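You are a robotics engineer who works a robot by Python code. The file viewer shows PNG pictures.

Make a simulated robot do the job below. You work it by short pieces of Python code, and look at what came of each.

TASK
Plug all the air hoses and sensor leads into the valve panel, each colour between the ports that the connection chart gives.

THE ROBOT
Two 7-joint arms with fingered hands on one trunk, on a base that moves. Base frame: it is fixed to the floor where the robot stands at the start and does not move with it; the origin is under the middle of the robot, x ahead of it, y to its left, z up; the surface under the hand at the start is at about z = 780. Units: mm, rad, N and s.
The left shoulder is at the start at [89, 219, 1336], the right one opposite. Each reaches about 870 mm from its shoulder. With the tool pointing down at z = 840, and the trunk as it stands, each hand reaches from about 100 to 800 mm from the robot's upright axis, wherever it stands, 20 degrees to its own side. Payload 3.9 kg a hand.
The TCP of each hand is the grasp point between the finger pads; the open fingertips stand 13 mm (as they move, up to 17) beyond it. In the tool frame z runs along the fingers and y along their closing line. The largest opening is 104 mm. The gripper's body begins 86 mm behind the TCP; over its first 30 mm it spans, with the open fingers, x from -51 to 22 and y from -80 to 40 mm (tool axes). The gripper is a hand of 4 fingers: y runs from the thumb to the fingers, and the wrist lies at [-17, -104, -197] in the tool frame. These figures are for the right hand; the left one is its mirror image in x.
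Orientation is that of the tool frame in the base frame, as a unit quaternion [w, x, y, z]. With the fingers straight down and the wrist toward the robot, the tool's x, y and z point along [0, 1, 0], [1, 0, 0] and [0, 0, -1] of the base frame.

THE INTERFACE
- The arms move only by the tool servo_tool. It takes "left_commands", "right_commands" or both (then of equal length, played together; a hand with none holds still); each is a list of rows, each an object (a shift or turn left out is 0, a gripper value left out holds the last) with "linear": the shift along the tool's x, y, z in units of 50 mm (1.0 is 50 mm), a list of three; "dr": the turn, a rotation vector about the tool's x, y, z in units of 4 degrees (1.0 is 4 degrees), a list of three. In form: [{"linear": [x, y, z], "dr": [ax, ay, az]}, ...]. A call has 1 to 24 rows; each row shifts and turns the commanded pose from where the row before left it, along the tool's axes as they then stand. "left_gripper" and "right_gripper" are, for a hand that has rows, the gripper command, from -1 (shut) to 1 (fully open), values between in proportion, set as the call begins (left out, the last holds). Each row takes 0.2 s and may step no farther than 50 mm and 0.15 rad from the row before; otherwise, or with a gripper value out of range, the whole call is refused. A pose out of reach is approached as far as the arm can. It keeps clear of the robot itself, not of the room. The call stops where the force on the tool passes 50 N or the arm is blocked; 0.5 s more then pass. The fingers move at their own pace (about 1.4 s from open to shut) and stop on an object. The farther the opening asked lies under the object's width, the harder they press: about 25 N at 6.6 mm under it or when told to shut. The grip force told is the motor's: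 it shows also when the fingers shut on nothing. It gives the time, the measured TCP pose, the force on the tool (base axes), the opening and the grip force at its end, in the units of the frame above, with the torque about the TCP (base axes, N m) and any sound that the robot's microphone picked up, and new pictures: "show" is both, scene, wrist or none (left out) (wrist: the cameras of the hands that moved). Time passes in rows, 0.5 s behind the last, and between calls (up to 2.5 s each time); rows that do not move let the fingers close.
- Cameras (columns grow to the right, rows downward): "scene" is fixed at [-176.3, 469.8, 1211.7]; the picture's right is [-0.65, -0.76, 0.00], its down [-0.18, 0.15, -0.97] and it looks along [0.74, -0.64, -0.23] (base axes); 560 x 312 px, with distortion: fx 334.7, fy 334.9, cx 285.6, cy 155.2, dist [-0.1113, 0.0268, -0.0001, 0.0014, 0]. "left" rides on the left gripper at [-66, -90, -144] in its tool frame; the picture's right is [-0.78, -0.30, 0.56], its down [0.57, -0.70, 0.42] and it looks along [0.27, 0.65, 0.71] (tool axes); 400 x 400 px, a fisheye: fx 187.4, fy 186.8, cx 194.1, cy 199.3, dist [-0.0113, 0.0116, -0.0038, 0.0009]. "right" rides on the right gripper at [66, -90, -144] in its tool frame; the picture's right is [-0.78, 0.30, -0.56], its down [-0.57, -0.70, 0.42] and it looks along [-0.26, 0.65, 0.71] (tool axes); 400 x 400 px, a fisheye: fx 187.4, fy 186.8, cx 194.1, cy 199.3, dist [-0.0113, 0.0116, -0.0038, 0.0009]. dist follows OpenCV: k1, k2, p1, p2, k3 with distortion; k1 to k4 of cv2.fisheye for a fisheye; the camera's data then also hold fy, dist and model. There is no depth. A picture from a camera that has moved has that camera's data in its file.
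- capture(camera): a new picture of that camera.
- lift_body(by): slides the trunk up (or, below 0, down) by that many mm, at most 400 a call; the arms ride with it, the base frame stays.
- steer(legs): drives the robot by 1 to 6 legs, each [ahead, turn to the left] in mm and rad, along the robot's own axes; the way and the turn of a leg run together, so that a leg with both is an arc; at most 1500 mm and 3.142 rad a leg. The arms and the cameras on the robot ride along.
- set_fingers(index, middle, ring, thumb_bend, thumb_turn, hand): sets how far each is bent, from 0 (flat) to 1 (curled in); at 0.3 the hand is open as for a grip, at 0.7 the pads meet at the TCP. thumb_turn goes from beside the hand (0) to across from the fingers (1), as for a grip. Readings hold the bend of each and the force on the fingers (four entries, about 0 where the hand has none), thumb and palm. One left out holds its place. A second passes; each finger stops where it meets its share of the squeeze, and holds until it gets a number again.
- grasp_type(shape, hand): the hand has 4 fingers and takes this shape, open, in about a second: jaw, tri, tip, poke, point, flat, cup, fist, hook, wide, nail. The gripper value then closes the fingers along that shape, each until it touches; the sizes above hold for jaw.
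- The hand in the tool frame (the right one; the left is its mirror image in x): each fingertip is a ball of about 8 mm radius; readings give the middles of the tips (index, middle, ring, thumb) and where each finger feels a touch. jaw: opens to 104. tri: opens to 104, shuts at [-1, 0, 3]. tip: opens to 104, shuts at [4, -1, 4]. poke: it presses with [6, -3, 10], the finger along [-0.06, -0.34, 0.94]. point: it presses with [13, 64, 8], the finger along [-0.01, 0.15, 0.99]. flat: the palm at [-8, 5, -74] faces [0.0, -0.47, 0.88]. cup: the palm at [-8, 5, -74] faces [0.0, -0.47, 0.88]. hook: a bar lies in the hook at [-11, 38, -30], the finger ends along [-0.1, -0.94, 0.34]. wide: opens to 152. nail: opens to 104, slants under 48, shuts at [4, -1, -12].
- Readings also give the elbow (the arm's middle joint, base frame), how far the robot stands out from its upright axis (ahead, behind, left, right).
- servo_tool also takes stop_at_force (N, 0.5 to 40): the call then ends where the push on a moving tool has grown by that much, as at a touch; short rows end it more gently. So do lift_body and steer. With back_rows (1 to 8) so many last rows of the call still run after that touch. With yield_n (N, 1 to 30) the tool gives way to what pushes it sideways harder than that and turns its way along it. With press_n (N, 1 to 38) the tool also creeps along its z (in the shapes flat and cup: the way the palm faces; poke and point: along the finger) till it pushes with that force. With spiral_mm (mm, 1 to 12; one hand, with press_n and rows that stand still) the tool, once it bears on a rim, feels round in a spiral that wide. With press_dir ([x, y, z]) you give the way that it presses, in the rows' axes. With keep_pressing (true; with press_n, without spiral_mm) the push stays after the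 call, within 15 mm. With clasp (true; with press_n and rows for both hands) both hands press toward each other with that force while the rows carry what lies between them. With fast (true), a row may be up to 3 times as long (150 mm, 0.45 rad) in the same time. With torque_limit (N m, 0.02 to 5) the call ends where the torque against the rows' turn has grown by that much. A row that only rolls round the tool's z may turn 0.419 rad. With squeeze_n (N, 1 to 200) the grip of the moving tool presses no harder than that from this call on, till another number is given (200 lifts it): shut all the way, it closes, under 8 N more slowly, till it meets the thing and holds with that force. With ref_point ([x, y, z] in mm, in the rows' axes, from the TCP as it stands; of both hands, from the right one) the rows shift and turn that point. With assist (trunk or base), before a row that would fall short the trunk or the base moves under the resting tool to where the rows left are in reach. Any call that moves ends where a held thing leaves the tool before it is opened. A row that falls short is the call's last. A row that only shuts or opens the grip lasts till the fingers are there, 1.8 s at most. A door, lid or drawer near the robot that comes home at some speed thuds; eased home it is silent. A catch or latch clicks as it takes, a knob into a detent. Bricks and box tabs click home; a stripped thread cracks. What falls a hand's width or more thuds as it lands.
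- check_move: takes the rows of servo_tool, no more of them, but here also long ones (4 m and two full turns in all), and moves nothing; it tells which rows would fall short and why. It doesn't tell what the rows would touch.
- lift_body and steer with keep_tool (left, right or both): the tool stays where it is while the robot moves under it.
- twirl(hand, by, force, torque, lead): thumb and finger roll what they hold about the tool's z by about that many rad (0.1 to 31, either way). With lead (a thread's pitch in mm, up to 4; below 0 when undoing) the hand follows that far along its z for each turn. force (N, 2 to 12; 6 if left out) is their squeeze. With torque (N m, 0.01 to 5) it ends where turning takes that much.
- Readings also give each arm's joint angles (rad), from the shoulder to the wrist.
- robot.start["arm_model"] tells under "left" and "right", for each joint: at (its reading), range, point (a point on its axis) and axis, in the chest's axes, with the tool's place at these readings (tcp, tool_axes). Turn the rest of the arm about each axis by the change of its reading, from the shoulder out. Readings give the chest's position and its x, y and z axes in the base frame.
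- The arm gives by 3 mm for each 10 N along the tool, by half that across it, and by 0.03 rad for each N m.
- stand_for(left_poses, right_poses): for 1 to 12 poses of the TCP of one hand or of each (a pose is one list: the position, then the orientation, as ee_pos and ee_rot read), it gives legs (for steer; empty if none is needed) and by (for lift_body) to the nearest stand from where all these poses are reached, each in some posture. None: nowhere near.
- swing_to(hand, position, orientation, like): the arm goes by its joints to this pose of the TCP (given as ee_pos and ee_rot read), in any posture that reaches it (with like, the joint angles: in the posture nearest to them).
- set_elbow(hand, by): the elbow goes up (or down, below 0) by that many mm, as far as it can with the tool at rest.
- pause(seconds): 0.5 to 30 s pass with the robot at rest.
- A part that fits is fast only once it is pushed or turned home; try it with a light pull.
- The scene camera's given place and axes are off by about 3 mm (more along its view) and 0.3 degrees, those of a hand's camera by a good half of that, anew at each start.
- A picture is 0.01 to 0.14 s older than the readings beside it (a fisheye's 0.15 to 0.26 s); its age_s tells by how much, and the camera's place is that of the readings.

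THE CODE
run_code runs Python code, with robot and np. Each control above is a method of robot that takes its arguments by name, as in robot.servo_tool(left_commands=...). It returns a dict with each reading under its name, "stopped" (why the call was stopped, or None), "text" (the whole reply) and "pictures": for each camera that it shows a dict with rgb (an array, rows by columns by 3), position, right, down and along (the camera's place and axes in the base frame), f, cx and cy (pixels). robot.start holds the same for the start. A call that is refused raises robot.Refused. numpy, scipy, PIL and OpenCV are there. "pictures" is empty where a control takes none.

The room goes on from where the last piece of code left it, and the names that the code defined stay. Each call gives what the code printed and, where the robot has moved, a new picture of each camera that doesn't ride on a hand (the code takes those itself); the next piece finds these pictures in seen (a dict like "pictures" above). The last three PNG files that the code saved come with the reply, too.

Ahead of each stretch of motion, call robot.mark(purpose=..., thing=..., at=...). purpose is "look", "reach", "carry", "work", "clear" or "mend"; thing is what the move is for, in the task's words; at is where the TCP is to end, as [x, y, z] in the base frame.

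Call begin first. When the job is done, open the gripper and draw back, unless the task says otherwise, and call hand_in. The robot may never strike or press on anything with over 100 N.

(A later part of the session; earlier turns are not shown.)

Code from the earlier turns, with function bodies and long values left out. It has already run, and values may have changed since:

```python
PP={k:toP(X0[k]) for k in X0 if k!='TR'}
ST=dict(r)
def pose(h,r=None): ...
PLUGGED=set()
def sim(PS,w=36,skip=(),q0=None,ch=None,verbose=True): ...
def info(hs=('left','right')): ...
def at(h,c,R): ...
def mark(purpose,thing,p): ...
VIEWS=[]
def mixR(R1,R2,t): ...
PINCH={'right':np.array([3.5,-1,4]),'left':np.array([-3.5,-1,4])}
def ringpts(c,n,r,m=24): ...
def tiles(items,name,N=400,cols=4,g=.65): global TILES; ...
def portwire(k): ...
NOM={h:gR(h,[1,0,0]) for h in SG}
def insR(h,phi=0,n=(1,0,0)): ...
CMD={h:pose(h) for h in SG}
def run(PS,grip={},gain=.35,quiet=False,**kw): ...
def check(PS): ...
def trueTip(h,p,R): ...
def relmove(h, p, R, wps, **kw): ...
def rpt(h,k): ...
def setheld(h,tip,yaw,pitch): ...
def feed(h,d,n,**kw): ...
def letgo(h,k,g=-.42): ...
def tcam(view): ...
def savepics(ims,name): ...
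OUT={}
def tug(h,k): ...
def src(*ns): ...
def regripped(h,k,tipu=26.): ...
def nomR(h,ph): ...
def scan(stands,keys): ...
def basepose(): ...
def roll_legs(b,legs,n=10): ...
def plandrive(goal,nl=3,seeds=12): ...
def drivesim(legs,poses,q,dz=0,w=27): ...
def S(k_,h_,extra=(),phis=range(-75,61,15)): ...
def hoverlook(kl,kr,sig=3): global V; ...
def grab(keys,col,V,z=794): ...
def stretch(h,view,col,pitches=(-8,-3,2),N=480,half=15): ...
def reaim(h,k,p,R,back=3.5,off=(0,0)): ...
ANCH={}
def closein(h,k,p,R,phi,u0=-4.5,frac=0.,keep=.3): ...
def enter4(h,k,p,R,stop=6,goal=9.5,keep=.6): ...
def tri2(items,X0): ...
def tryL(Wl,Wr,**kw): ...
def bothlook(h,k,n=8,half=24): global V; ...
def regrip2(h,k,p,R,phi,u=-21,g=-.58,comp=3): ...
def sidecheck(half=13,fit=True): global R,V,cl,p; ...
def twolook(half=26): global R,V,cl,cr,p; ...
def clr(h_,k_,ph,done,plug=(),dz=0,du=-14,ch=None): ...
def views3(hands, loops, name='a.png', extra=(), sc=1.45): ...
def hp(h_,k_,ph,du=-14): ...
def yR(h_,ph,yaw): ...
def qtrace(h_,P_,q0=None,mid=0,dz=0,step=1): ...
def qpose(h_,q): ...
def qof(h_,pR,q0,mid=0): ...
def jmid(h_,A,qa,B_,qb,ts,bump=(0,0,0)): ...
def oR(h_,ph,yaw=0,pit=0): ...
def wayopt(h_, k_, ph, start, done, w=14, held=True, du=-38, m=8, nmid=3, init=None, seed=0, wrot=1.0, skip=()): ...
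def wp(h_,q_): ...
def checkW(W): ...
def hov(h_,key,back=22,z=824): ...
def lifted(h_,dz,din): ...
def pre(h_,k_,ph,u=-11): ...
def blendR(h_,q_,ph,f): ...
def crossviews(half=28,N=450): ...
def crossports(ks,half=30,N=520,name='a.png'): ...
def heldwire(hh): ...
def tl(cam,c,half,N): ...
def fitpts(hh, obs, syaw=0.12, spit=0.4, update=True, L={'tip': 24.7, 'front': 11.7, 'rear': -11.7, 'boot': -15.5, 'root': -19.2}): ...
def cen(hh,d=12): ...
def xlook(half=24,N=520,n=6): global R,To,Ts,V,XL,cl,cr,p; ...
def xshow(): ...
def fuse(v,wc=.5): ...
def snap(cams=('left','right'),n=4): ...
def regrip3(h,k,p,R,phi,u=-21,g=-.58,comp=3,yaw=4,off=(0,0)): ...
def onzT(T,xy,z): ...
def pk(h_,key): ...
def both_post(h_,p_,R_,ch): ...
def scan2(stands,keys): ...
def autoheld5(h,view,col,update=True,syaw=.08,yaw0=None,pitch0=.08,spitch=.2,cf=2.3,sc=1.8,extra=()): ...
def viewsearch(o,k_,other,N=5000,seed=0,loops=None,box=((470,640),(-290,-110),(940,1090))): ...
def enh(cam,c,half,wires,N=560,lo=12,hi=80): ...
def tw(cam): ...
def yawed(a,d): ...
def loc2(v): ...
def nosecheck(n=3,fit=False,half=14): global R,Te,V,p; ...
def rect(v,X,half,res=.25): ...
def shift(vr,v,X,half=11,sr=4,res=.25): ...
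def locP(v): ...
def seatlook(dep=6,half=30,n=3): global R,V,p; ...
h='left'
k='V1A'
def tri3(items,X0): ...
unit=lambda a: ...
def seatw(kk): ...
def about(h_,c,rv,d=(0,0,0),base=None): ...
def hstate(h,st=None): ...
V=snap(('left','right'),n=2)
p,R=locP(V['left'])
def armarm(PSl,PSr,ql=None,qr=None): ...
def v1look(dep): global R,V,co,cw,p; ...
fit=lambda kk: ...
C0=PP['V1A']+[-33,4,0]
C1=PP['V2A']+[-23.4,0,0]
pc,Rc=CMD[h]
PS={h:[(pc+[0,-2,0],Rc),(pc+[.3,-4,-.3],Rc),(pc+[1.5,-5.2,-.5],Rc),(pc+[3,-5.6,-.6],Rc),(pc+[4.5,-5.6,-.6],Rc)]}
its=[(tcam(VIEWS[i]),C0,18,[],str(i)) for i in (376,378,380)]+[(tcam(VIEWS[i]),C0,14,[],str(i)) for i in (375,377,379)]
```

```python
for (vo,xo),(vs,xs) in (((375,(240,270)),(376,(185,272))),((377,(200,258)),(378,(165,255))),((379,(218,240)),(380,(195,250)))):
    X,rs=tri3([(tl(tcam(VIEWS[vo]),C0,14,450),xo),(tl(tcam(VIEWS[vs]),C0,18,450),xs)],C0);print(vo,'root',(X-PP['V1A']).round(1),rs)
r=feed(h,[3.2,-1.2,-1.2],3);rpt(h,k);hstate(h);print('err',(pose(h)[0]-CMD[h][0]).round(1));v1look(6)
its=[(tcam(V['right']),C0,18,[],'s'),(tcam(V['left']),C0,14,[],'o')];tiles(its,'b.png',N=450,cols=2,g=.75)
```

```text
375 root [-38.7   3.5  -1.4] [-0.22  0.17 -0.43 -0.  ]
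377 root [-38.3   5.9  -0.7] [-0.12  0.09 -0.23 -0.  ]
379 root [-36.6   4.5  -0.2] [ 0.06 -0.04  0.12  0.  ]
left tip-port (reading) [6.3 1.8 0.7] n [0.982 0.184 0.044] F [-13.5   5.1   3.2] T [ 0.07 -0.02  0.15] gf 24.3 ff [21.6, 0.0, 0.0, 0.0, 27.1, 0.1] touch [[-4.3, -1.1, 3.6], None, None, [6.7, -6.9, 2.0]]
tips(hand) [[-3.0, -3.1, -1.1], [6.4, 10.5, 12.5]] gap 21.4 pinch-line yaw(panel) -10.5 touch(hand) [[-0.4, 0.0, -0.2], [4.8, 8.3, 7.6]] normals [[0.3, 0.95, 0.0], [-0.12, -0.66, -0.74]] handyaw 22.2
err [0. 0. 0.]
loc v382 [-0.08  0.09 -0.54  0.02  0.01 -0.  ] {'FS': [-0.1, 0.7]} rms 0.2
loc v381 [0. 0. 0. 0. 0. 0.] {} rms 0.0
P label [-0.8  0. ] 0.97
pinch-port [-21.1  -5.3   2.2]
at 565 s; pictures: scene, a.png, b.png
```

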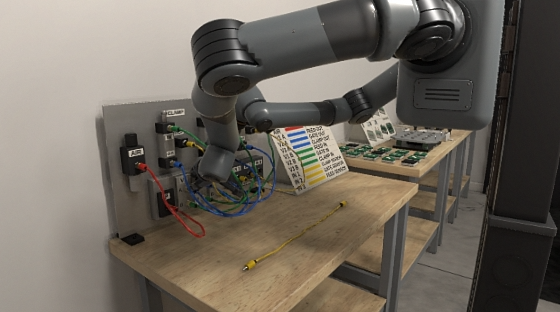

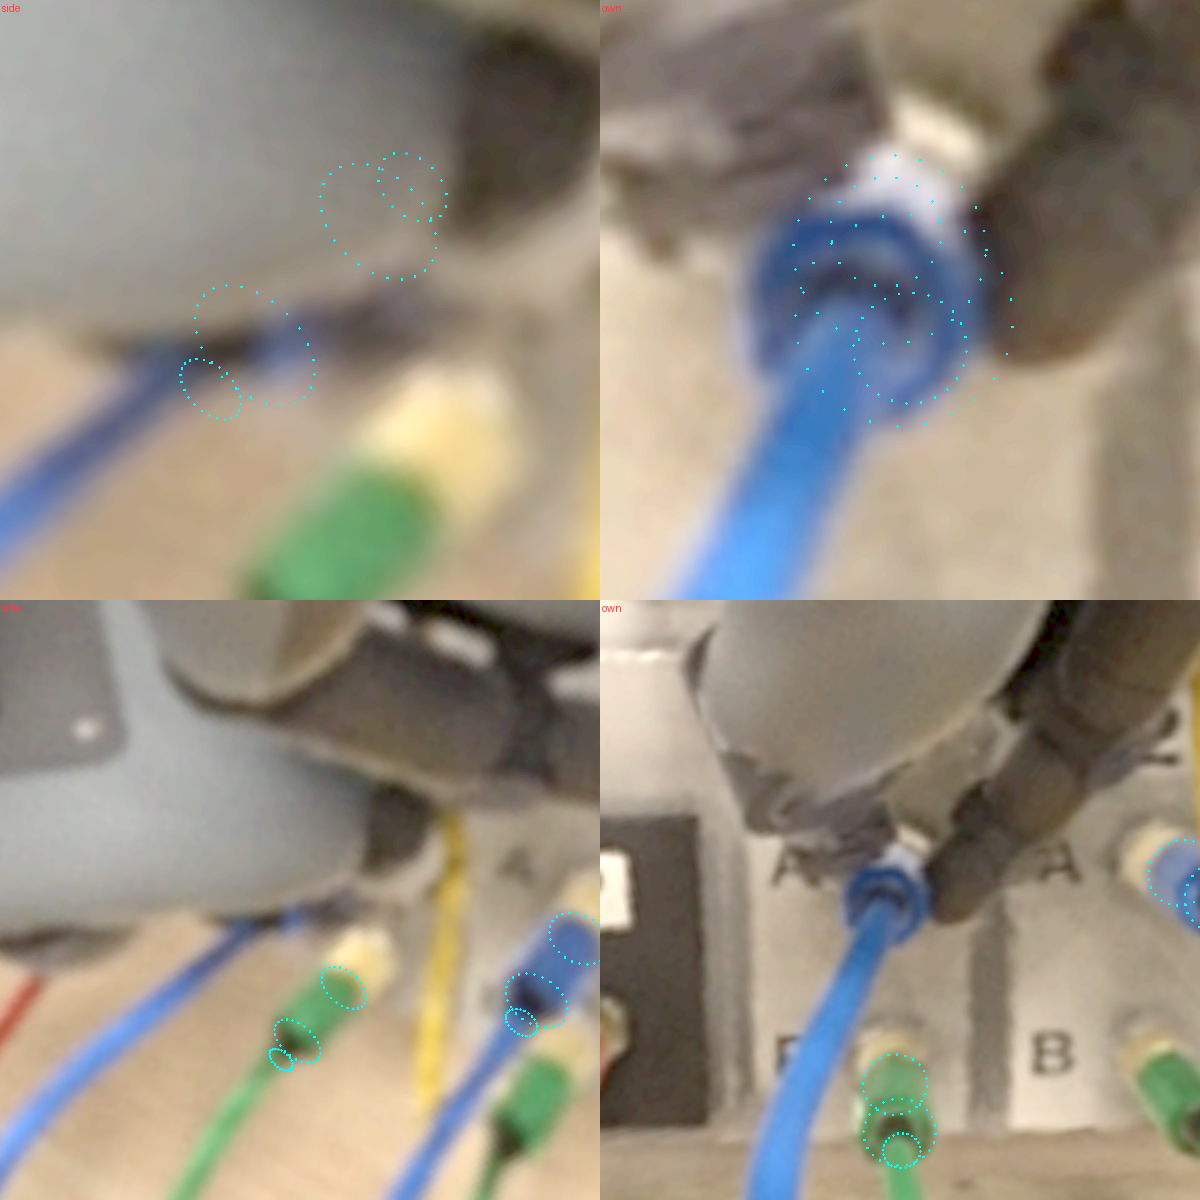

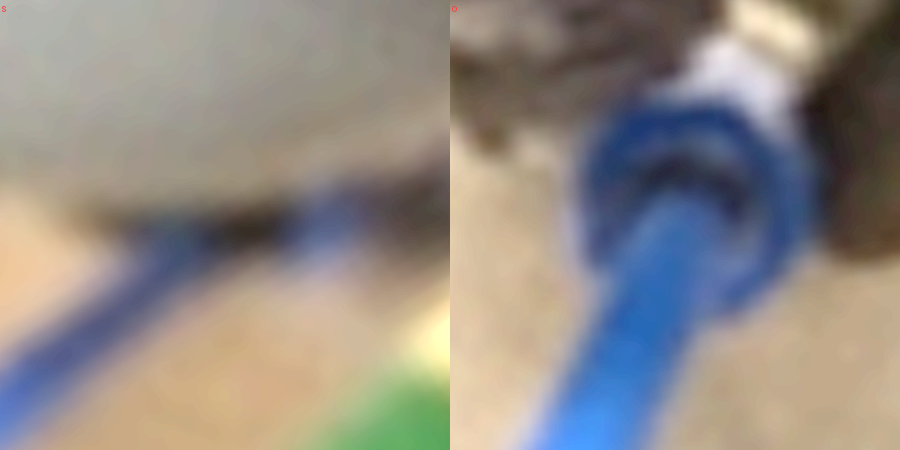

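```python
pc,Rc=CMD[h]
PS={h:[(pc+[1.8*(i+1),-.25*(i+1),-.1*(i+1)],Rc) for i in range(5)]}
r=run(PS,gain=0,quiet=True,stop_at_force=14);rpt(h,k);hstate(h);print('err',(pose(h)[0]-CMD[h][0]).round(1));v1look(13)
```

```text
>> stopped in row 5 (left hand): the held thing left the tool; the commanded pose is now the measured one
left tip-port (reading) [ 23.2 -10.4  -0.8] n [0.984 0.173 0.043] F [-2.1 -1.4  2.2] T [-0.07 -0.02  0.  ] gf 25.2 ff [0.0, 0.0, 0.0, 0.1, 0.1, 0.1] touch None
tips(hand) [[-8.3, 8.3, 2.0], [0.3, -5.9, 12.7]] gap 19.8 pinch-line yaw(panel) -118.1 touch(hand) None normals None handyaw 21.5
err [0. 0. 0.]
loc v384 [ 0.22  1.02  0.41 -0.05 -0.    0.04] {'FS': [-1.3, -0.6]} rms 0.4
loc v383 [0. 0. 0. 0. 0. 0.] {} rms 0.0
P label [-0.2 -0. ] 0.96
pinch-port [ -4.5 -16.5   0.6]
at 567 s; pictures: scene, a.png
```

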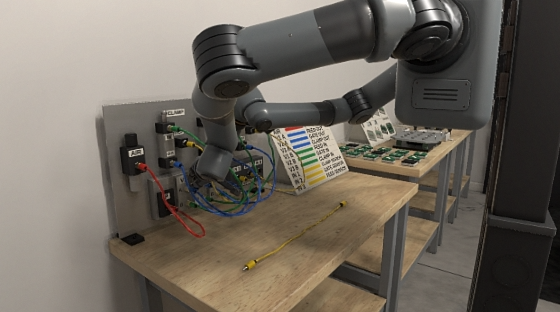

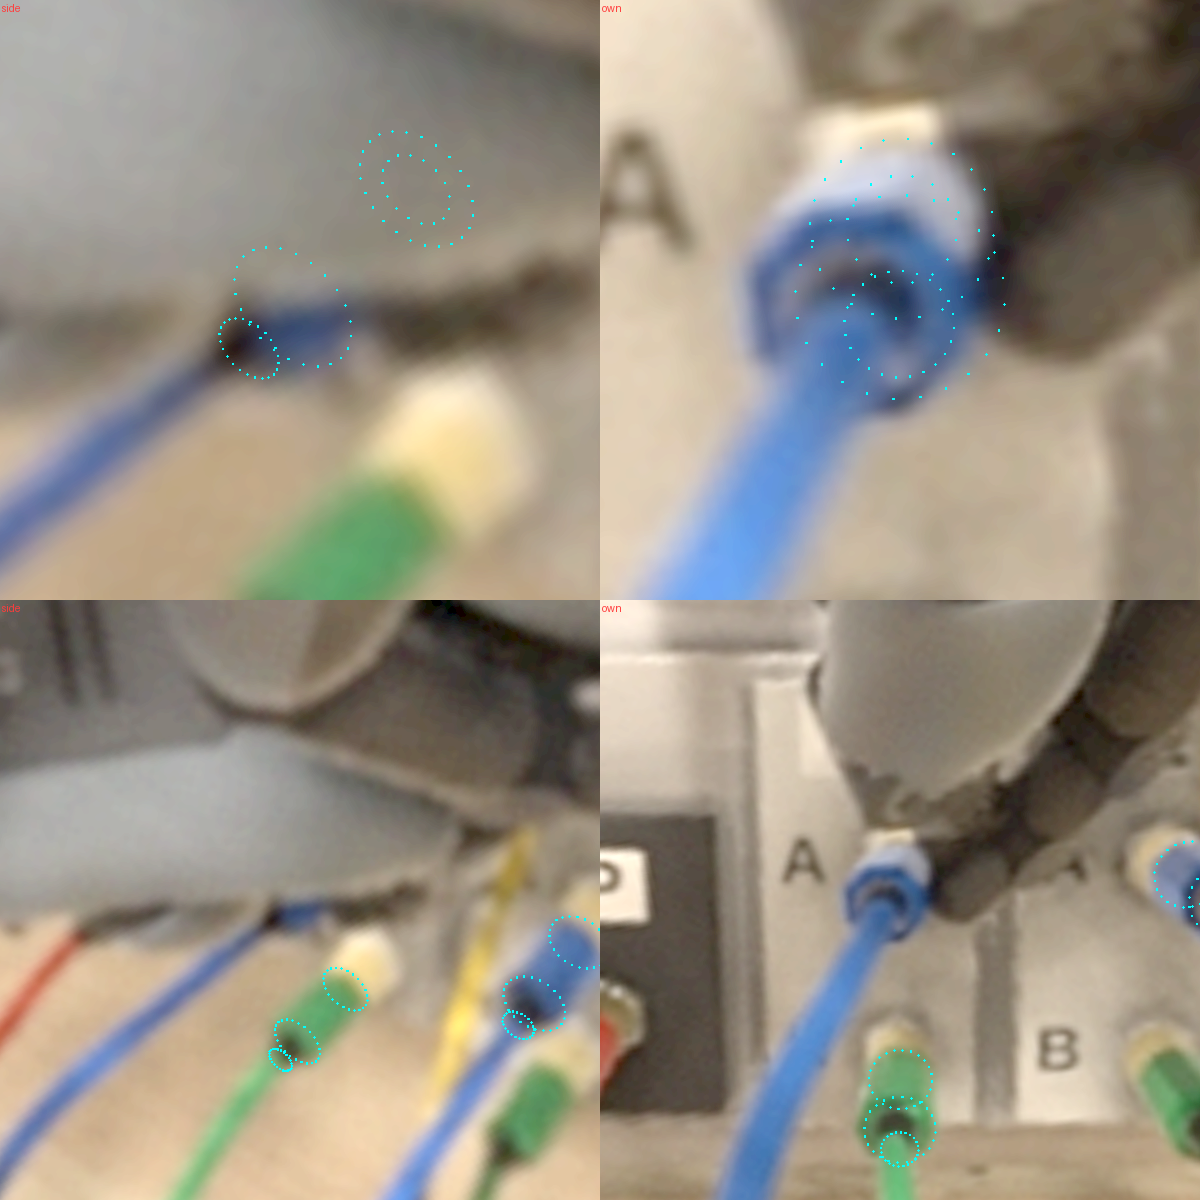

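```python
info();print(r['text'][:400])
CMD[h]=pose(h)
sim({h:[CMD[h]]},w=5,skip=())
print(armarm([CMD['left']],[CMD['right']]))
print(((p+np.array(ST['left_fingertips'])@R.T)-PP[k]).round(1))
e0=PP[k]+[-21,0,0];phi=13
setheld(h,[27,-26*np.sin(np.radians(4)),26*np.sin(np.radians(3))],-4,3);R2=insR(h,phi);w_=np.array([0,np.sin(np.radians(phi)),np.cos(np.radians(phi))])
print('target handyaw',np.degrees(np.arctan2((R2@NOM[h][0])[1],(R2@NOM[h][0])[0])))
W=[at(h,PP[k]+[-11,-13,9],R),at(h,PP[k]+[-18,-6,19],mixR(R,R2,.35)),at(h,PP[k]+[-22,2.5,19],mixR(R,R2,.85)),at(h,PP[k]+[-20,2,10],R2)]
PS=relmove(h,p,R,W,v=9,wv=.08);print(len(PS[h]));sim(PS,w=24,skip=(k,));check(PS)
```

```text
left pinch [708.5 -85.1 891.1] F [-2.1 -1.4  2.2] w 2.8 gf 25.2 tips [-5.9, -9.9, -3.9] [4.0, 7.2, -4.5] ff [0.0, 0.0, 0.0, 0.1, 0.1, 0.1] q [ 1.12  0.89 -1.59  1.52  2.59  0.38 -1.71]
right pinch [ 676.3 -174.1  976.7] F [ 0.4 -1.6 -0.4] w 11.0 gf 11.2 tips [8.2, 11.5, 2.5] [-0.9, -13.3, 3.1] ff [10.8, 0.1, 0.1, 0.0, 10.7, 0.0] q [ 0.9   0.19 -1.06  1.36  0.2  -1.35 -0.54]
time: 566.9
left_ee_pos: [709.9, 71.5, 896.4]
left_ee_rot: [0.039, 0.828, 0.418, 0.372]
left_force: [-1.8, -1.8, 2.2]
left_ft_torque: [-0.06, -0.03, 0.0]
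left_grip_width: 2.8
left_grip_force: 25.2
left_shape: tip
left_bend: [0.76, 1.0, 1.0, 0.79, 1.0]
left_finger forces: [0.0, 0.0, 0.0, 0.1, 0.1, 0.1]
left_fingertips: [[-5.9, -9.9, -3.9], [10.7, -1.4, -56.9], [29.9, -4.0, -64.7], [4.0, 7.2, -4.5]]
left n 1 ikerr 0 margin (np.float64(0.27), 0, 5) q [ 1.12  0.88 -1.59  1.52  2.59  0.39 -1.71] [('~yC', (-21.0, 0, 46)), ('~gC', (-15.9, 0, 50)), ('V1A', (0.7, 0, 10)), ('mani', (5.5, 0, 0))]
arm-arm (1, 0)
(0, (np.int64(44), 55, [645.0, -98.0, 966.0], np.float64(22.0)), (np.int64(6), [649.0, -127.0, 980.0], np.float64(10.5)))
[[-15.2 -11.6   1.5]
 [-38.7 -13.2  52.6]
 [-35.4   0.   68.4]
 [ -1.8 -18.7  14.1]]
target handyaw 3.224944049044365
7
left n 7 ikerr 0 margin (np.float64(0.26), 0, 5) q [ 0.56  0.82 -0.79  1.49  1.92 -0.3  -1.68] [('~yC', (-19.3, 1, 45)), ('~gC', (-17.5, 0, 50)), ('~bC', (2.5, 6, 18)), ('mani', (4.2, 0, 0))]
arm-arm (-4, 1)
check: every row is in reach
at 567 s; pictures: scene
```

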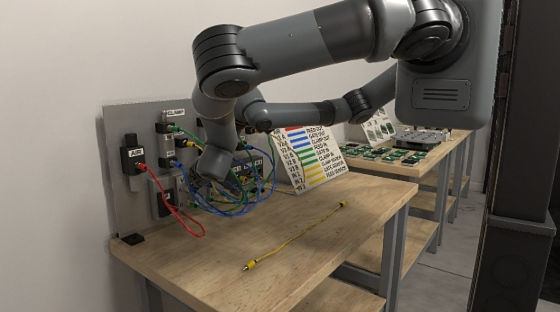

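```python
W=[at(h,PP[k]+[-6.5,-17.5,5],mixR(R,R2,.25)),at(h,PP[k]+[-11,-17,12],mixR(R,R2,.55)),at(h,PP[k]+[-16,-12,19],mixR(R,R2,.8))]
PS=relmove(h,p,R,W,v=9,wv=.09);print(len(PS[h]));sim(PS,w=5,skip=(k,))
mark('mend','blue hose plug in V1 A, slipped from the pinch',at(h,PP[k]+[-19,1,0],R2)[0])
r=run(PS,gain=0);info()
pc,Rc=CMD[h];p1,R1=W[-1]
PS=relmove(h,p1,R1,[at(h,PP[k]+[-19,-4,21],mixR(R,R2,.95)),at(h,PP[k]+[-19,2.5,18],R2),at(h,PP[k]+[-18.5,3,12],R2)],v=8,wv=.09);print(len(PS[h]));sim(PS,w=24,skip=(k,))
r=run(PS,grip={h:-.56},gain=0);info();v1look(8.7)
```

```text
5
left n 5 ikerr 0 margin (np.float64(0.32), 0, 5) q [ 0.81  0.95 -1.17  1.56  2.04 -0.01 -1.53] [('~yC', (-23.2, 1, 45)), ('~gC', (-13.8, 0, 50)), ('mani', (6.5, 0, 0)), ('CS', (7.2, 4, 39))]
arm-arm (1, 0)
>> stopped in row 1 (left hand): the held thing left the tool; the commanded pose is now the measured one
left end err [ 11.8  -1.8 -17.2] [ 0.33  1.3  14.52]
left pinch [709.1 -82.5 892.3] F [ 0.1 -0.3 -0.6] w 0.0 gf 25.2 tips [-5.7, -5.9, -0.7] [4.4, 5.4, -1.2] ff [0.0, 0.0, 0.0, 0.0, 0.0, 0.0] q [ 1.12  0.89 -1.59  1.52  2.58  0.38 -1.7 ]
right pinch [ 675.1 -173.5  978.1] F [-0.2  0.6 -0.3] w 11.0 gf 11.3 tips [8.3, 11.6, 4.5] [-1.2, -12.3, 2.8] ff [10.7, 0.0, 0.0, 0.0, 10.6, 0.0] q [ 0.9   0.19 -1.06  1.36  0.2  -1.35 -0.54]
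4
left n 4 ikerr 0 margin (np.float64(0.31), 0, 5) q [ 1.03  0.92 -1.5   1.51  2.39  0.28 -1.62] [('~yC', (-21.1, 0, 45)), ('~gC', (-10.8, 0, 50)), ('mani', (3.1, 0, 0)), ('~bC', (6.5, 3, 48))]
arm-arm (3, 0)
left end err [  2.3 -11.3  13.8] [-0.04 -1.12 -0.27]
left pinch [708.9 -78.7 899.1] F [  6.4 -13.7  19.5] w 18.2 gf 0.0 tips [-8.0, 18.2, 5.3] [0.6, -1.4, -2.8] ff [0.1, 0.0, 0.1, 0.0, 26.3, 0.0] q [ 1.04  0.92 -1.5   1.52  2.4   0.3  -1.63]
right pinch [ 675.4 -175.4  979.3] F [0.1 0.3 0.1] w 11.0 gf 11.7 tips [8.3, 11.6, 4.5] [-1.2, -12.3, 2.8] ff [10.7, 0.1, 0.1, 0.0, 10.5, 0.0] q [ 0.9   0.19 -1.06  1.36  0.2  -1.35 -0.54]
loc v386 [-0.01  0.62 -0.58  0.    0.02  0.02] {'FS': [-0.8, 0.7]} rms 0.3
loc v385 [0. 0. 0. 0. 0. 0.] {} rms 0.0
P label [-0.3 -0.3] 0.89
pinch-port [ -3.7 -10.9   8.6]
at 570 s; pictures: scene, a.png
```

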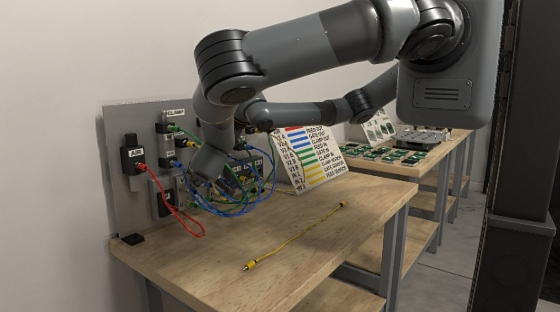

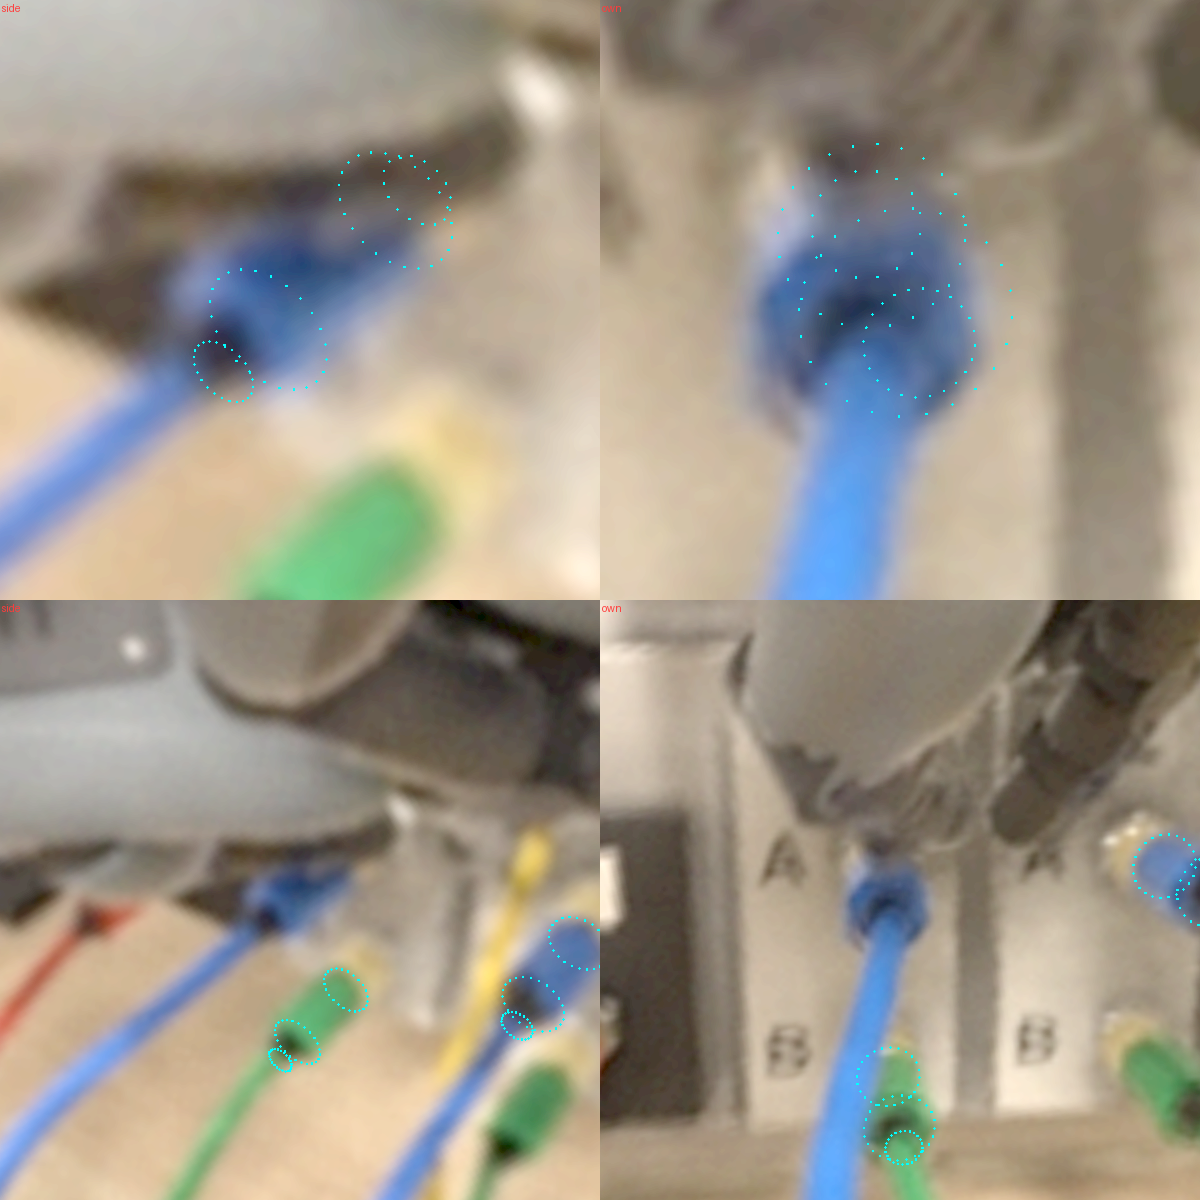

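```python
CMD[h]=PS[h][-1];pc,Rc=CMD[h];print('commanded pinch',(pc+Rc@PINCH[h]-PP[k]).round(1))
off=pose(h)[0]-p;print('reading-true',off.round(1))
W=[at(h,PP[k]+off+[-5,-8,6],mixR(Rc,R2,.15)),at(h,PP[k]+off+[-5,-10,15],mixR(Rc,R2,.4)),at(h,PP[k]+off+[-8,-9,23],mixR(Rc,R2,.65)),at(h,PP[k]+off+[-14,-3,25],mixR(Rc,R2,.9)),at(h,PP[k]+off+[-18.5,2.5,21],R2)]
PS={h:W};sim(PS,w=24,skip=(k,))
r=run(PS,gain=0);info();v1look(8.7)
```

```text
commanded pinch [-6.5  0.8 -6.1]
reading-true [-0.4  0.5 -1. ]
left n 5 ikerr 0 margin (np.float64(0.52), 0, 5) q [ 0.58  0.85 -0.8   1.5   1.95 -0.3  -1.67] [('~yC', (-20.9, 2, 44)), ('CS', (-0.1, 2, 39)), ('CO', (0.3, 4, 30)), ('~gC', (0.4, 0, 50))]
arm-arm (7, 1)
left end err [ 0.6 -2.6 -1.3] [-0.04  0.25  0.16]
left pinch [694.7 -68.  910.2] F [0.3 0.2 0.7] w 22.0 gf 0.1 tips [-8.0, 18.2, 5.3] [0.5, -21.7, 3.7] ff [0.0, 0.0, 0.0, 0.0, 0.1, 0.1] q [ 0.61  0.87 -0.86  1.52  1.96 -0.26 -1.65]
right pinch [ 676.5 -175.9  979. ] F [-0.8 -0.2 -0.3] w 7.4 gf 11.2 tips [8.3, 11.6, 4.5] [-3.4, -11.0, 2.0] ff [12.2, 0.1, 0.0, 0.0, 11.9, 0.0] q [ 0.9   0.2  -1.06  1.37  0.2  -1.35 -0.54]
loc v388 [-0.    1.19 -1.02 -0.    0.03  0.03] {'FS': [-1.4, 1.3]} rms 0.5
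loc v387 [-0.35 -0.33  0.22 -0.   -0.02 -0.04] {'FO': [1.0, -0.4]} rms 0.2
P label [-0.6 -0.3] 0.92
pinch-port [-18.6   0.   20. ]
at 572 s; pictures: scene, a.png
```

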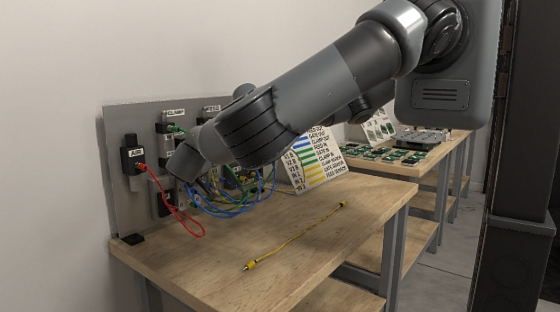

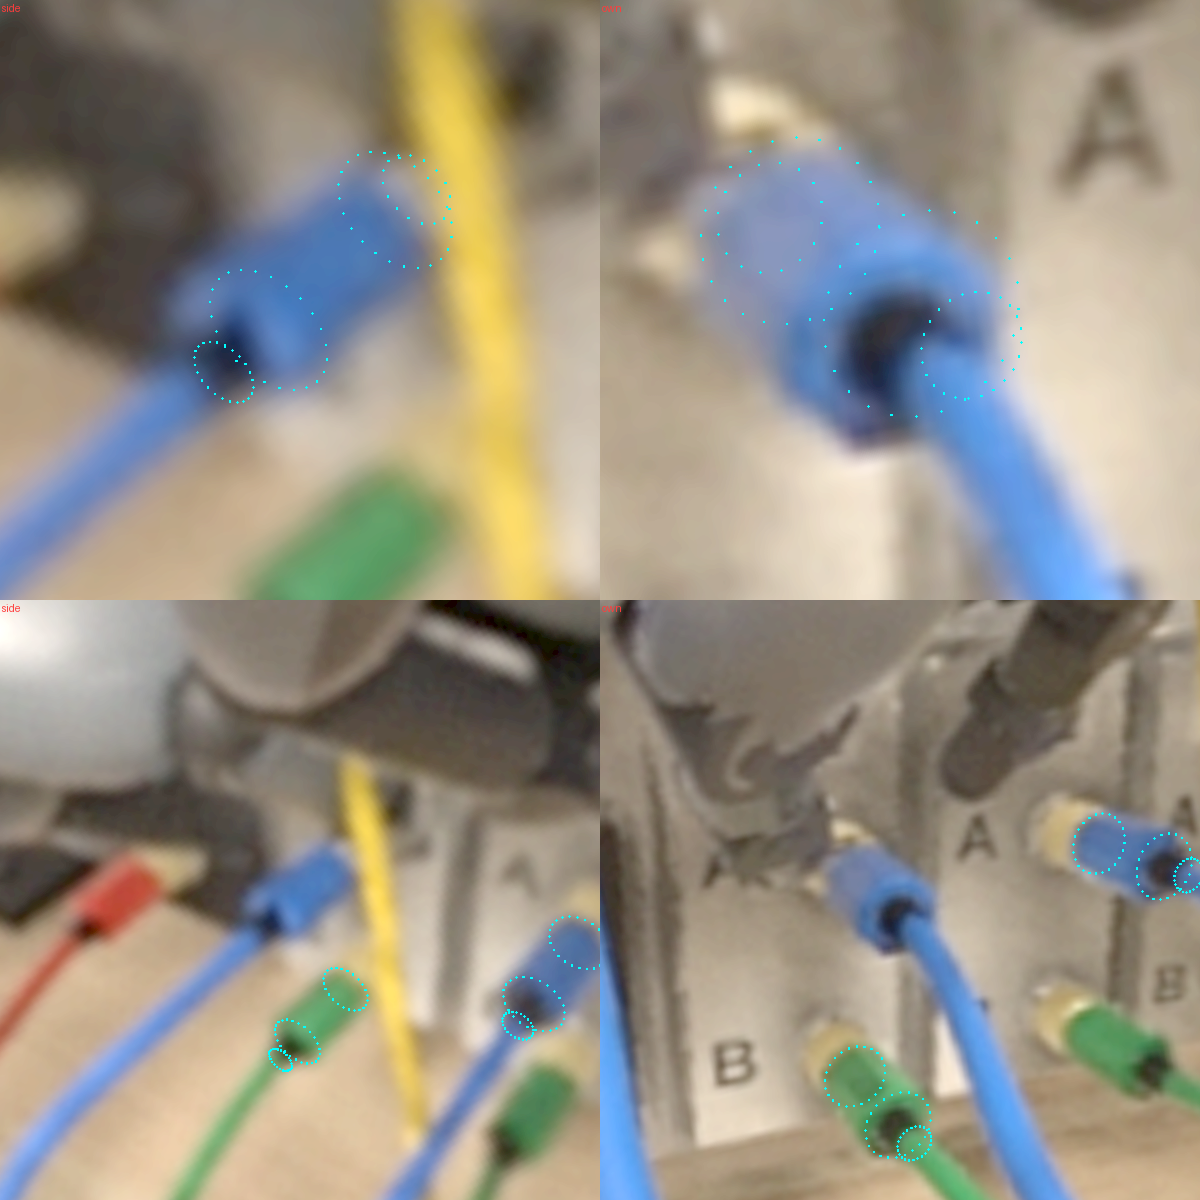

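```python
e=(pose(h)[0]-CMD[h][0]);print('err',e.round(1))
W=[at(h,PP[k]+[-19,1.6,8]+e*.5,R2),at(h,PP[k]+[-19,1.0,-1.8]+e*.6,R2)]
PS=relmove(h,p,R,W,v=9,wv=.09);print(len(PS[h]));sim(PS,w=24,skip=(k,))
r=run(PS,gain=0,stop_at_force=4);info([h]);v1look(8)
```

```text
err [ 0.6 -2.6 -1.3]
4
left n 4 ikerr 0 margin (np.float64(0.87), 3, 5) q [ 0.56  0.8  -0.77  1.44  1.99 -0.32 -1.78] [('~yC', (-9.2, 0, 9)), ('~bC', (0.7, 1, 18)), ('CO', (1.9, 0, 30)), ('CS', (15.6, 0, 39))]
arm-arm (24, 0)
left end err [-1.8 -0.5 -0.8] [0.13 0.06 0.09]
left pinch [692.3 -66.4 888.2] F [ 0.  -0.3 -0.1] w 20.3 gf 0.1 tips [-8.0, 18.2, 5.3] [0.3, -20.0, 2.9] ff [0.0, 0.0, 0.0, 0.0, 0.0, 0.0] q [ 0.56  0.8  -0.78  1.46  1.97 -0.31 -1.75]
loc v390 [ 0.02  0.3  -0.18 -0.    0.01  0.01] {'FS': [-0.4, 0.2]} rms 0.1
loc v389 [0. 0. 0. 0. 0. 0.] {} rms 0.0
P label [0.4 1.5] 0.93
pinch-port [-20.6   2.3  -0.9]
at 573 s; pictures: scene, a.png
```

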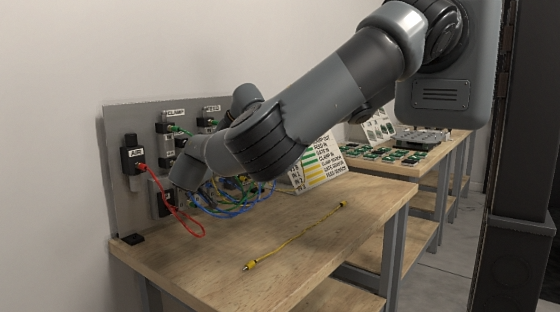

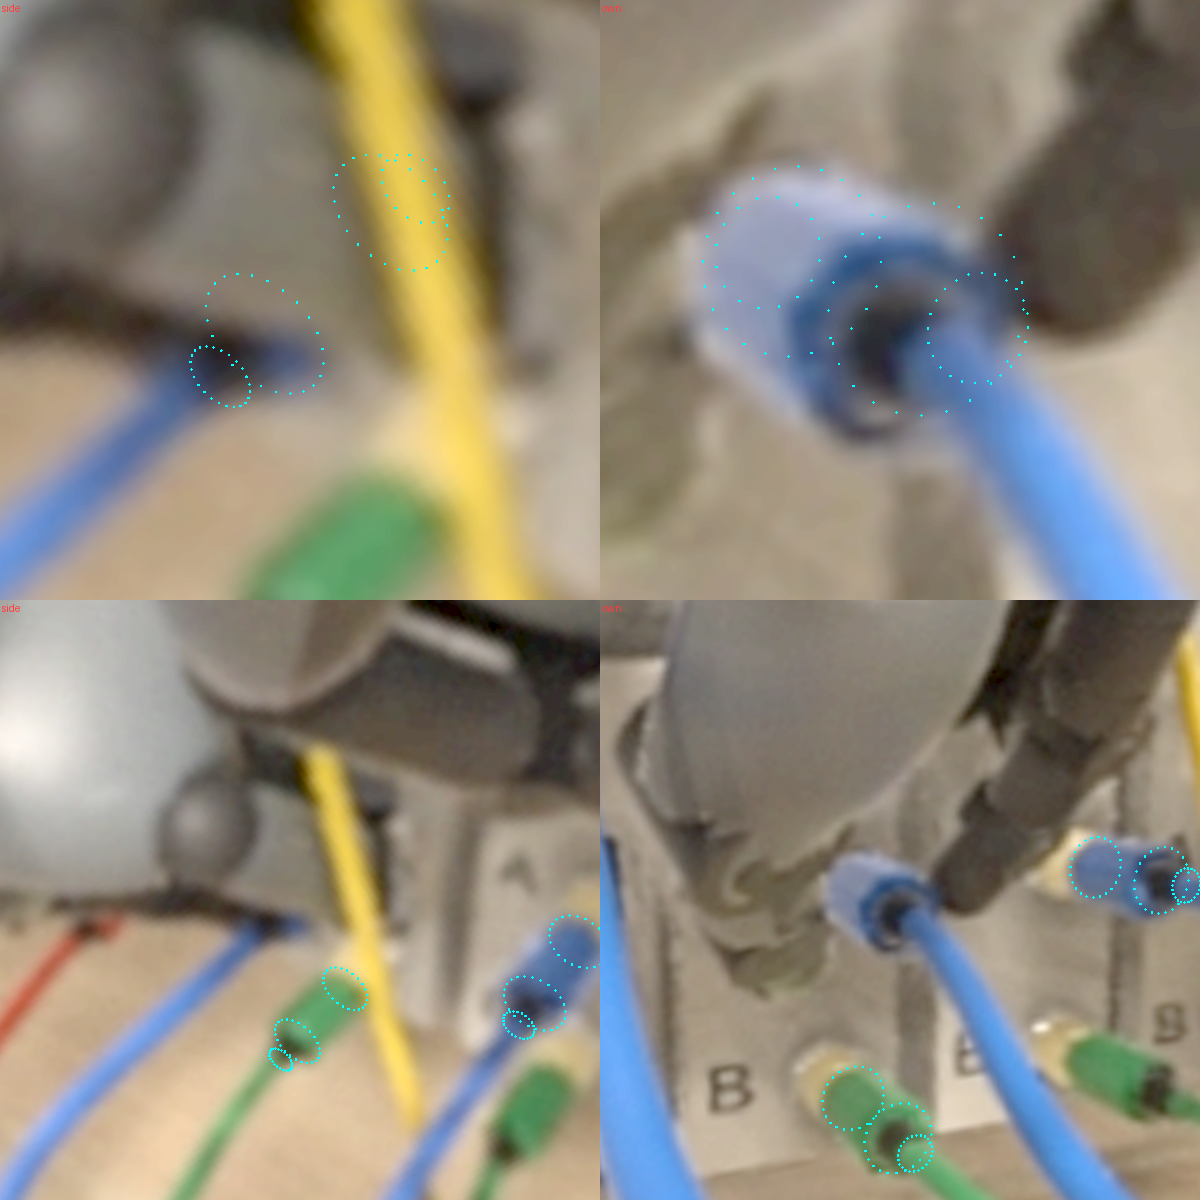

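```python
mark('work','blue hose plug into V1 A',pose(h)[0]+[6,0,0])
ok=regripped(h,k,tipu=28.5);print(ok);hstate(h)
```

```text
left pinch [692.9 -65.6 887.2] F [-1.  -0.7  0.6] w 6.6 gf 25.0 tips [-8.5, 8.5, 4.1] [1.5, -11.6, 1.7] ff [22.8, 0.0, 0.1, 0.0, 22.2, 0.0] q [ 0.56  0.8  -0.79  1.46  1.97 -0.3  -1.75]
left touch [[-4.5, 5.8, 2.9], None, None, [2.0, -6.6, 0.9]]
left tip-port (reading) [ 8.3  2.7 -4.2] n [1. 0. 0.] F [-1.  -0.7  0.6] T [-0.06  0.    0.05] gf 25.0 ff [22.8, 0.0, 0.1, 0.0, 22.2, 0.0] touch [[-4.5, 5.8, 2.9], None, None, [2.0, -6.6, 0.9]]
touch rel port [[-19.6, -3.5, -1.4], [-19.5, 10.6, -0.9]]
True
tips(hand) [[-1.3, -10.3, -1.8], [0.4, 11.6, 3.2]] gap 22.6 pinch-line yaw(panel) -1.1 touch(hand) [[0.0, -6.7, 1.4], [0.9, 6.9, 5.1]] normals [[0.25, 0.86, 0.44], [0.18, -0.82, 0.55]] handyaw 3.3
at 575 s; pictures: scene
```

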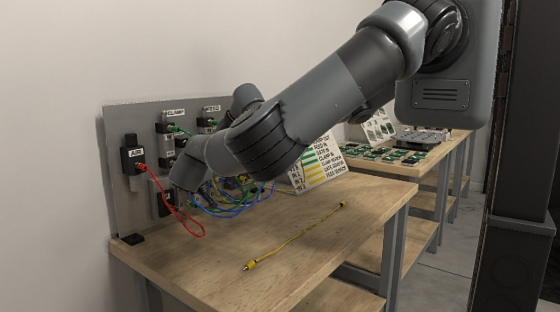

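```python
pc,Rc=CMD[h];n_=7;d=16.5
PS={h:[(pc+[d*(i+1)/n_,-2.6*min(1,(i+1)/2),.6*min(1,(i+1)/2)],Rc) for i in range(n_)]}
r=run(PS,gain=0,quiet=True,stop_at_force=26);rpt(h,k);hstate(h);print('err',(pose(h)[0]-CMD[h][0]).round(1))
```

```text
>> heard: snap
left tip-port (reading) [16.6 -2.7 -5.7] n [ 1.    -0.004 -0.006] F [-15.6  -0.5   0.2] T [-0.07  0.05  0.09] gf 25.1 ff [24.8, 0.0, 0.0, 0.0, 24.3, 0.1] touch [[-5.0, 4.2, 1.6], None, None, [1.1, -9.0, 0.5]]
tips(hand) [[-1.2, -7.6, 0.0], [1.4, 13.2, 2.5]] gap 21.1 pinch-line yaw(panel) -3.8 touch(hand) [[-1.5, -5.3, 1.6], [-0.3, 9.0, 4.2]] normals [[-0.12, 0.92, 0.37], [-0.28, -0.78, 0.56]] handyaw 3.0
err [0. 0. 0.]
at 576 s; pictures: scene
```

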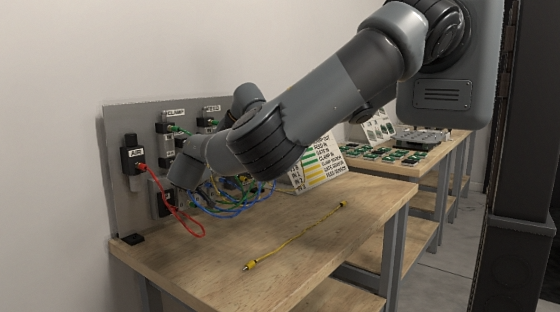

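```python
OUT[h]=np.array([0,-1.0,0]);print(tug(h,k));hstate(h)
```

```text
left tip-port (reading) [14.3 -0.5 -4.9] n [ 1.    -0.003  0.001] F [ 2.6 -2.3  1.3] T [-0.06  0.    0.04] gf 24.6 ff [21.4, 0.0, 0.1, 0.0, 21.6, 0.0] touch [[-4.2, 4.3, 1.7], None, None, [2.9, -7.8, -0.2]]
True
tips(hand) [[-1.2, -7.6, 0.0], [1.6, 12.9, 4.3]] gap 21.1 pinch-line yaw(panel) -4.3 touch(hand) [[-0.9, -5.2, 2.1], [0.5, 8.3, 6.2]] normals [[0.08, 0.88, 0.46], [-0.12, -0.8, 0.58]] handyaw 3.1
at 577 s; pictures: scene
```

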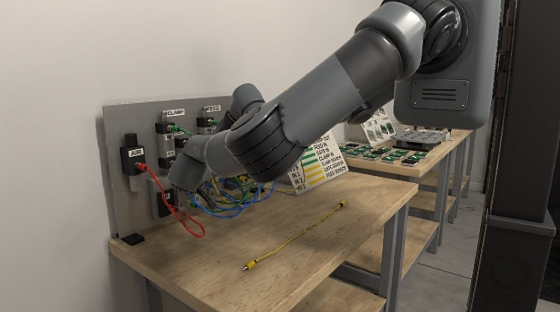

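```python
letgo(h,k,g=-.54);CMD[h]=pose(h);info()
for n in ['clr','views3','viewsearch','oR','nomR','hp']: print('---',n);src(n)
print(ANCH,PLUGGED)
```

```text
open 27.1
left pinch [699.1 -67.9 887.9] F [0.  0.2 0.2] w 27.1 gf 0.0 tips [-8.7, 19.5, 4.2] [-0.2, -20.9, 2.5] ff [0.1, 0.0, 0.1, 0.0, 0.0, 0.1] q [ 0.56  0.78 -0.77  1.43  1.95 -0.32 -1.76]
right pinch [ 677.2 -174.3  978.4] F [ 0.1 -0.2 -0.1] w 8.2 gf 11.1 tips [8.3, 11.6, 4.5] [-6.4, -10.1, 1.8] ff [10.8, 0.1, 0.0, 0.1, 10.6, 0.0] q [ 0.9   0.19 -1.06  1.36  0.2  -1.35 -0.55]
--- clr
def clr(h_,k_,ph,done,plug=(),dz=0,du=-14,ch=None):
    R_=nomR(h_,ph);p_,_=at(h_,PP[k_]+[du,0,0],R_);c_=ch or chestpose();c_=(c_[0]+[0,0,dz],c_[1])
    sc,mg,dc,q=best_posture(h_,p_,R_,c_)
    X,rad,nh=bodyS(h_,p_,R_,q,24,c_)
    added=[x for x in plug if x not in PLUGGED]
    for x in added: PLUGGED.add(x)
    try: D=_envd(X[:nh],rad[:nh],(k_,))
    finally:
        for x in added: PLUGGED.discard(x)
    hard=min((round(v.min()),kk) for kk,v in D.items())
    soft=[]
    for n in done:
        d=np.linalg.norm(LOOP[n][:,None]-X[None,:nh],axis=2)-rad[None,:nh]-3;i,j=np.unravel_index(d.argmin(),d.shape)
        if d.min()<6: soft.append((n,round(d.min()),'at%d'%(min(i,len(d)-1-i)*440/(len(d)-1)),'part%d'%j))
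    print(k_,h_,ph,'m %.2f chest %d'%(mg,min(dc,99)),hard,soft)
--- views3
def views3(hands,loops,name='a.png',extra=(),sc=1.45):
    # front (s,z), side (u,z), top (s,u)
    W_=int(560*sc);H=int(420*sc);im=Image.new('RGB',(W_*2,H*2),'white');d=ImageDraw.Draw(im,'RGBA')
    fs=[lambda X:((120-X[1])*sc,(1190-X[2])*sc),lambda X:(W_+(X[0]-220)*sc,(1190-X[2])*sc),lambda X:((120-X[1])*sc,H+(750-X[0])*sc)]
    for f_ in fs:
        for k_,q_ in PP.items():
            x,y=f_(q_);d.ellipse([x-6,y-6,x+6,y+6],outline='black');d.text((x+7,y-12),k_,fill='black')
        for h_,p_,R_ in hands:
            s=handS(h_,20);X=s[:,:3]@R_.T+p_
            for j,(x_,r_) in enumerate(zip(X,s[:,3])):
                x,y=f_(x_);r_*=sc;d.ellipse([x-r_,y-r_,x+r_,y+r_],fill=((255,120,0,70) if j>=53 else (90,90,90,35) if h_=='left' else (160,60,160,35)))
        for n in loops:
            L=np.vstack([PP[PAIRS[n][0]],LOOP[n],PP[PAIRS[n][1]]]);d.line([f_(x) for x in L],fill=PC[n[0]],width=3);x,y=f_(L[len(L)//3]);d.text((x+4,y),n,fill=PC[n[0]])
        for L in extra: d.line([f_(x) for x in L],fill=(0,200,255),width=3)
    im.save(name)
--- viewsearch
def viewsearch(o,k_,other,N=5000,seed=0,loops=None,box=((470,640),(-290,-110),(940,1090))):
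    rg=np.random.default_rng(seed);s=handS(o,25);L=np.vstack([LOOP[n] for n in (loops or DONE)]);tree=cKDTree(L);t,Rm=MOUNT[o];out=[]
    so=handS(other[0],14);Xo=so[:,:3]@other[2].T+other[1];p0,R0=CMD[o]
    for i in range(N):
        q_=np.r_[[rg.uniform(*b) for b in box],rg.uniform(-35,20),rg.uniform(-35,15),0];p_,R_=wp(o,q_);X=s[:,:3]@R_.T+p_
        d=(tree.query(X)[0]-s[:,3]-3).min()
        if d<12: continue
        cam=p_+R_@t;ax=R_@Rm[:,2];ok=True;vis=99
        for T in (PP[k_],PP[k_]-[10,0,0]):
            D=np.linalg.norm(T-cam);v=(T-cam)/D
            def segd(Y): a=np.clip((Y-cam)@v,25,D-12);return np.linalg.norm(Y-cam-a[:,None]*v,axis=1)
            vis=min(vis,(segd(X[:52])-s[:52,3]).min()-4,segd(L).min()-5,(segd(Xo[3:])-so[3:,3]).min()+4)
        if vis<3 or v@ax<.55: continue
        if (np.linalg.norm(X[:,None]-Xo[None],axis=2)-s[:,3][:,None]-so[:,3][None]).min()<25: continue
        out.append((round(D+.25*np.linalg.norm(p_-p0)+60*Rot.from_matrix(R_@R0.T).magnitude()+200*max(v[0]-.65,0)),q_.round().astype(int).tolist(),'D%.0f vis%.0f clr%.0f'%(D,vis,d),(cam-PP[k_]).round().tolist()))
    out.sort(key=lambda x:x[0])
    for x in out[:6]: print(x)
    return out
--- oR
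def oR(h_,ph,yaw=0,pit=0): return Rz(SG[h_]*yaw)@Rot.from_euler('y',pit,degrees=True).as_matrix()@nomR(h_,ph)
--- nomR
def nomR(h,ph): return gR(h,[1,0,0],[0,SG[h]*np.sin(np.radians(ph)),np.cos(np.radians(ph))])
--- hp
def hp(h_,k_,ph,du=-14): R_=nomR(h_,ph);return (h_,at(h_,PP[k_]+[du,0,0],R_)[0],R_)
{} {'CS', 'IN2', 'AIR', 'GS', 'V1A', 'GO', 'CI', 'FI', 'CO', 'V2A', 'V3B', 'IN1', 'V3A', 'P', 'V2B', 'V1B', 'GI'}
at 578 s; pictures: scene
```

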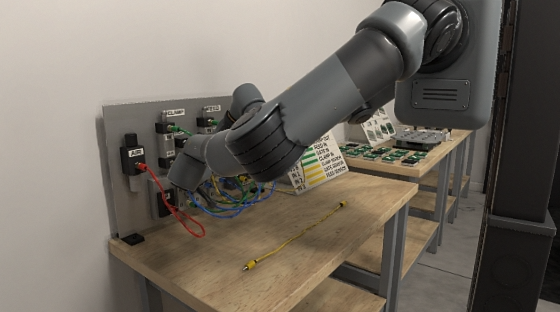

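```python
h='right';k='FO';phi=-46
V=snap(('left','right'),n=2);loc2(V['left']);p,R=loc2(V['right']);hstate(h)
w=autoheld5(h,V[h],'B',update=True,syaw=.15);savepics([w.pic(330)],'b.png')
t,n=trueTip(h,p,R);print('tip-port',(t-PP[k]).round(1),n.round(3),'pinch',(p+R@PINCH[h]-PP[k]).round(1))
co,cw=tcam(V['left']),tcam(V['right'])
tiles([(co,PP[k]-[30,0,0],40,heldwire(h)+portwire(k),'side'),(cw,PP[k]-[30,0,0],30,heldwire(h)+portwire(k),'own'),(co,PP[k]-[30,0,0],130,[],'side'),(cw,PP[k]-[30,0,0],130,[],'own')],'a.png',N=600,cols=2,g=.7)
```

```text
loc v391 [-0.21 -0.09  0.4  -0.03 -0.02 -0.02] {'FO': [0.4, -0.7]} rms 0.2
loc v392 [ 0.13  2.83 -0.46 -0.03  0.02  0.04] {'FS': [-3.2, 0.5]} rms 0.5
tips(hand) [[-0.4, 13.3, -1.3], [3.9, -11.3, 7.0]] gap 26.3 pinch-line yaw(panel) 22.1 touch(hand) [[0.4, 8.6, 0.6], [2.1, -4.7, 3.1]] normals [[0.16, -0.38, 0.91], [-0.27, 0.25, -0.93]] handyaw -4.3
right c [ 2.   0.8 -0.4] yaw 13.6 pitch 7.0 roll 40 cd [ 0.1 -0.3] tip [27.1  6.9  2.7] cost 64 yaw0 8.6 | touch [[0.4, 8.6, 0.6], [2.1, -4.7, 3.1]] | alt [(64, [27.6, 6.9, 3.1]), (64, [27.5, 6.8, 3.1]), (66, [27.4, 6.8, 3.0]), (67, [27.4, 6.3, 2.4])]
tip-port [-8.4  4.9 -4.4] [ 0.975  0.175 -0.136] pinch [-35.8   0.2   0.1]
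at 578 s; pictures: b.png, a.png
```

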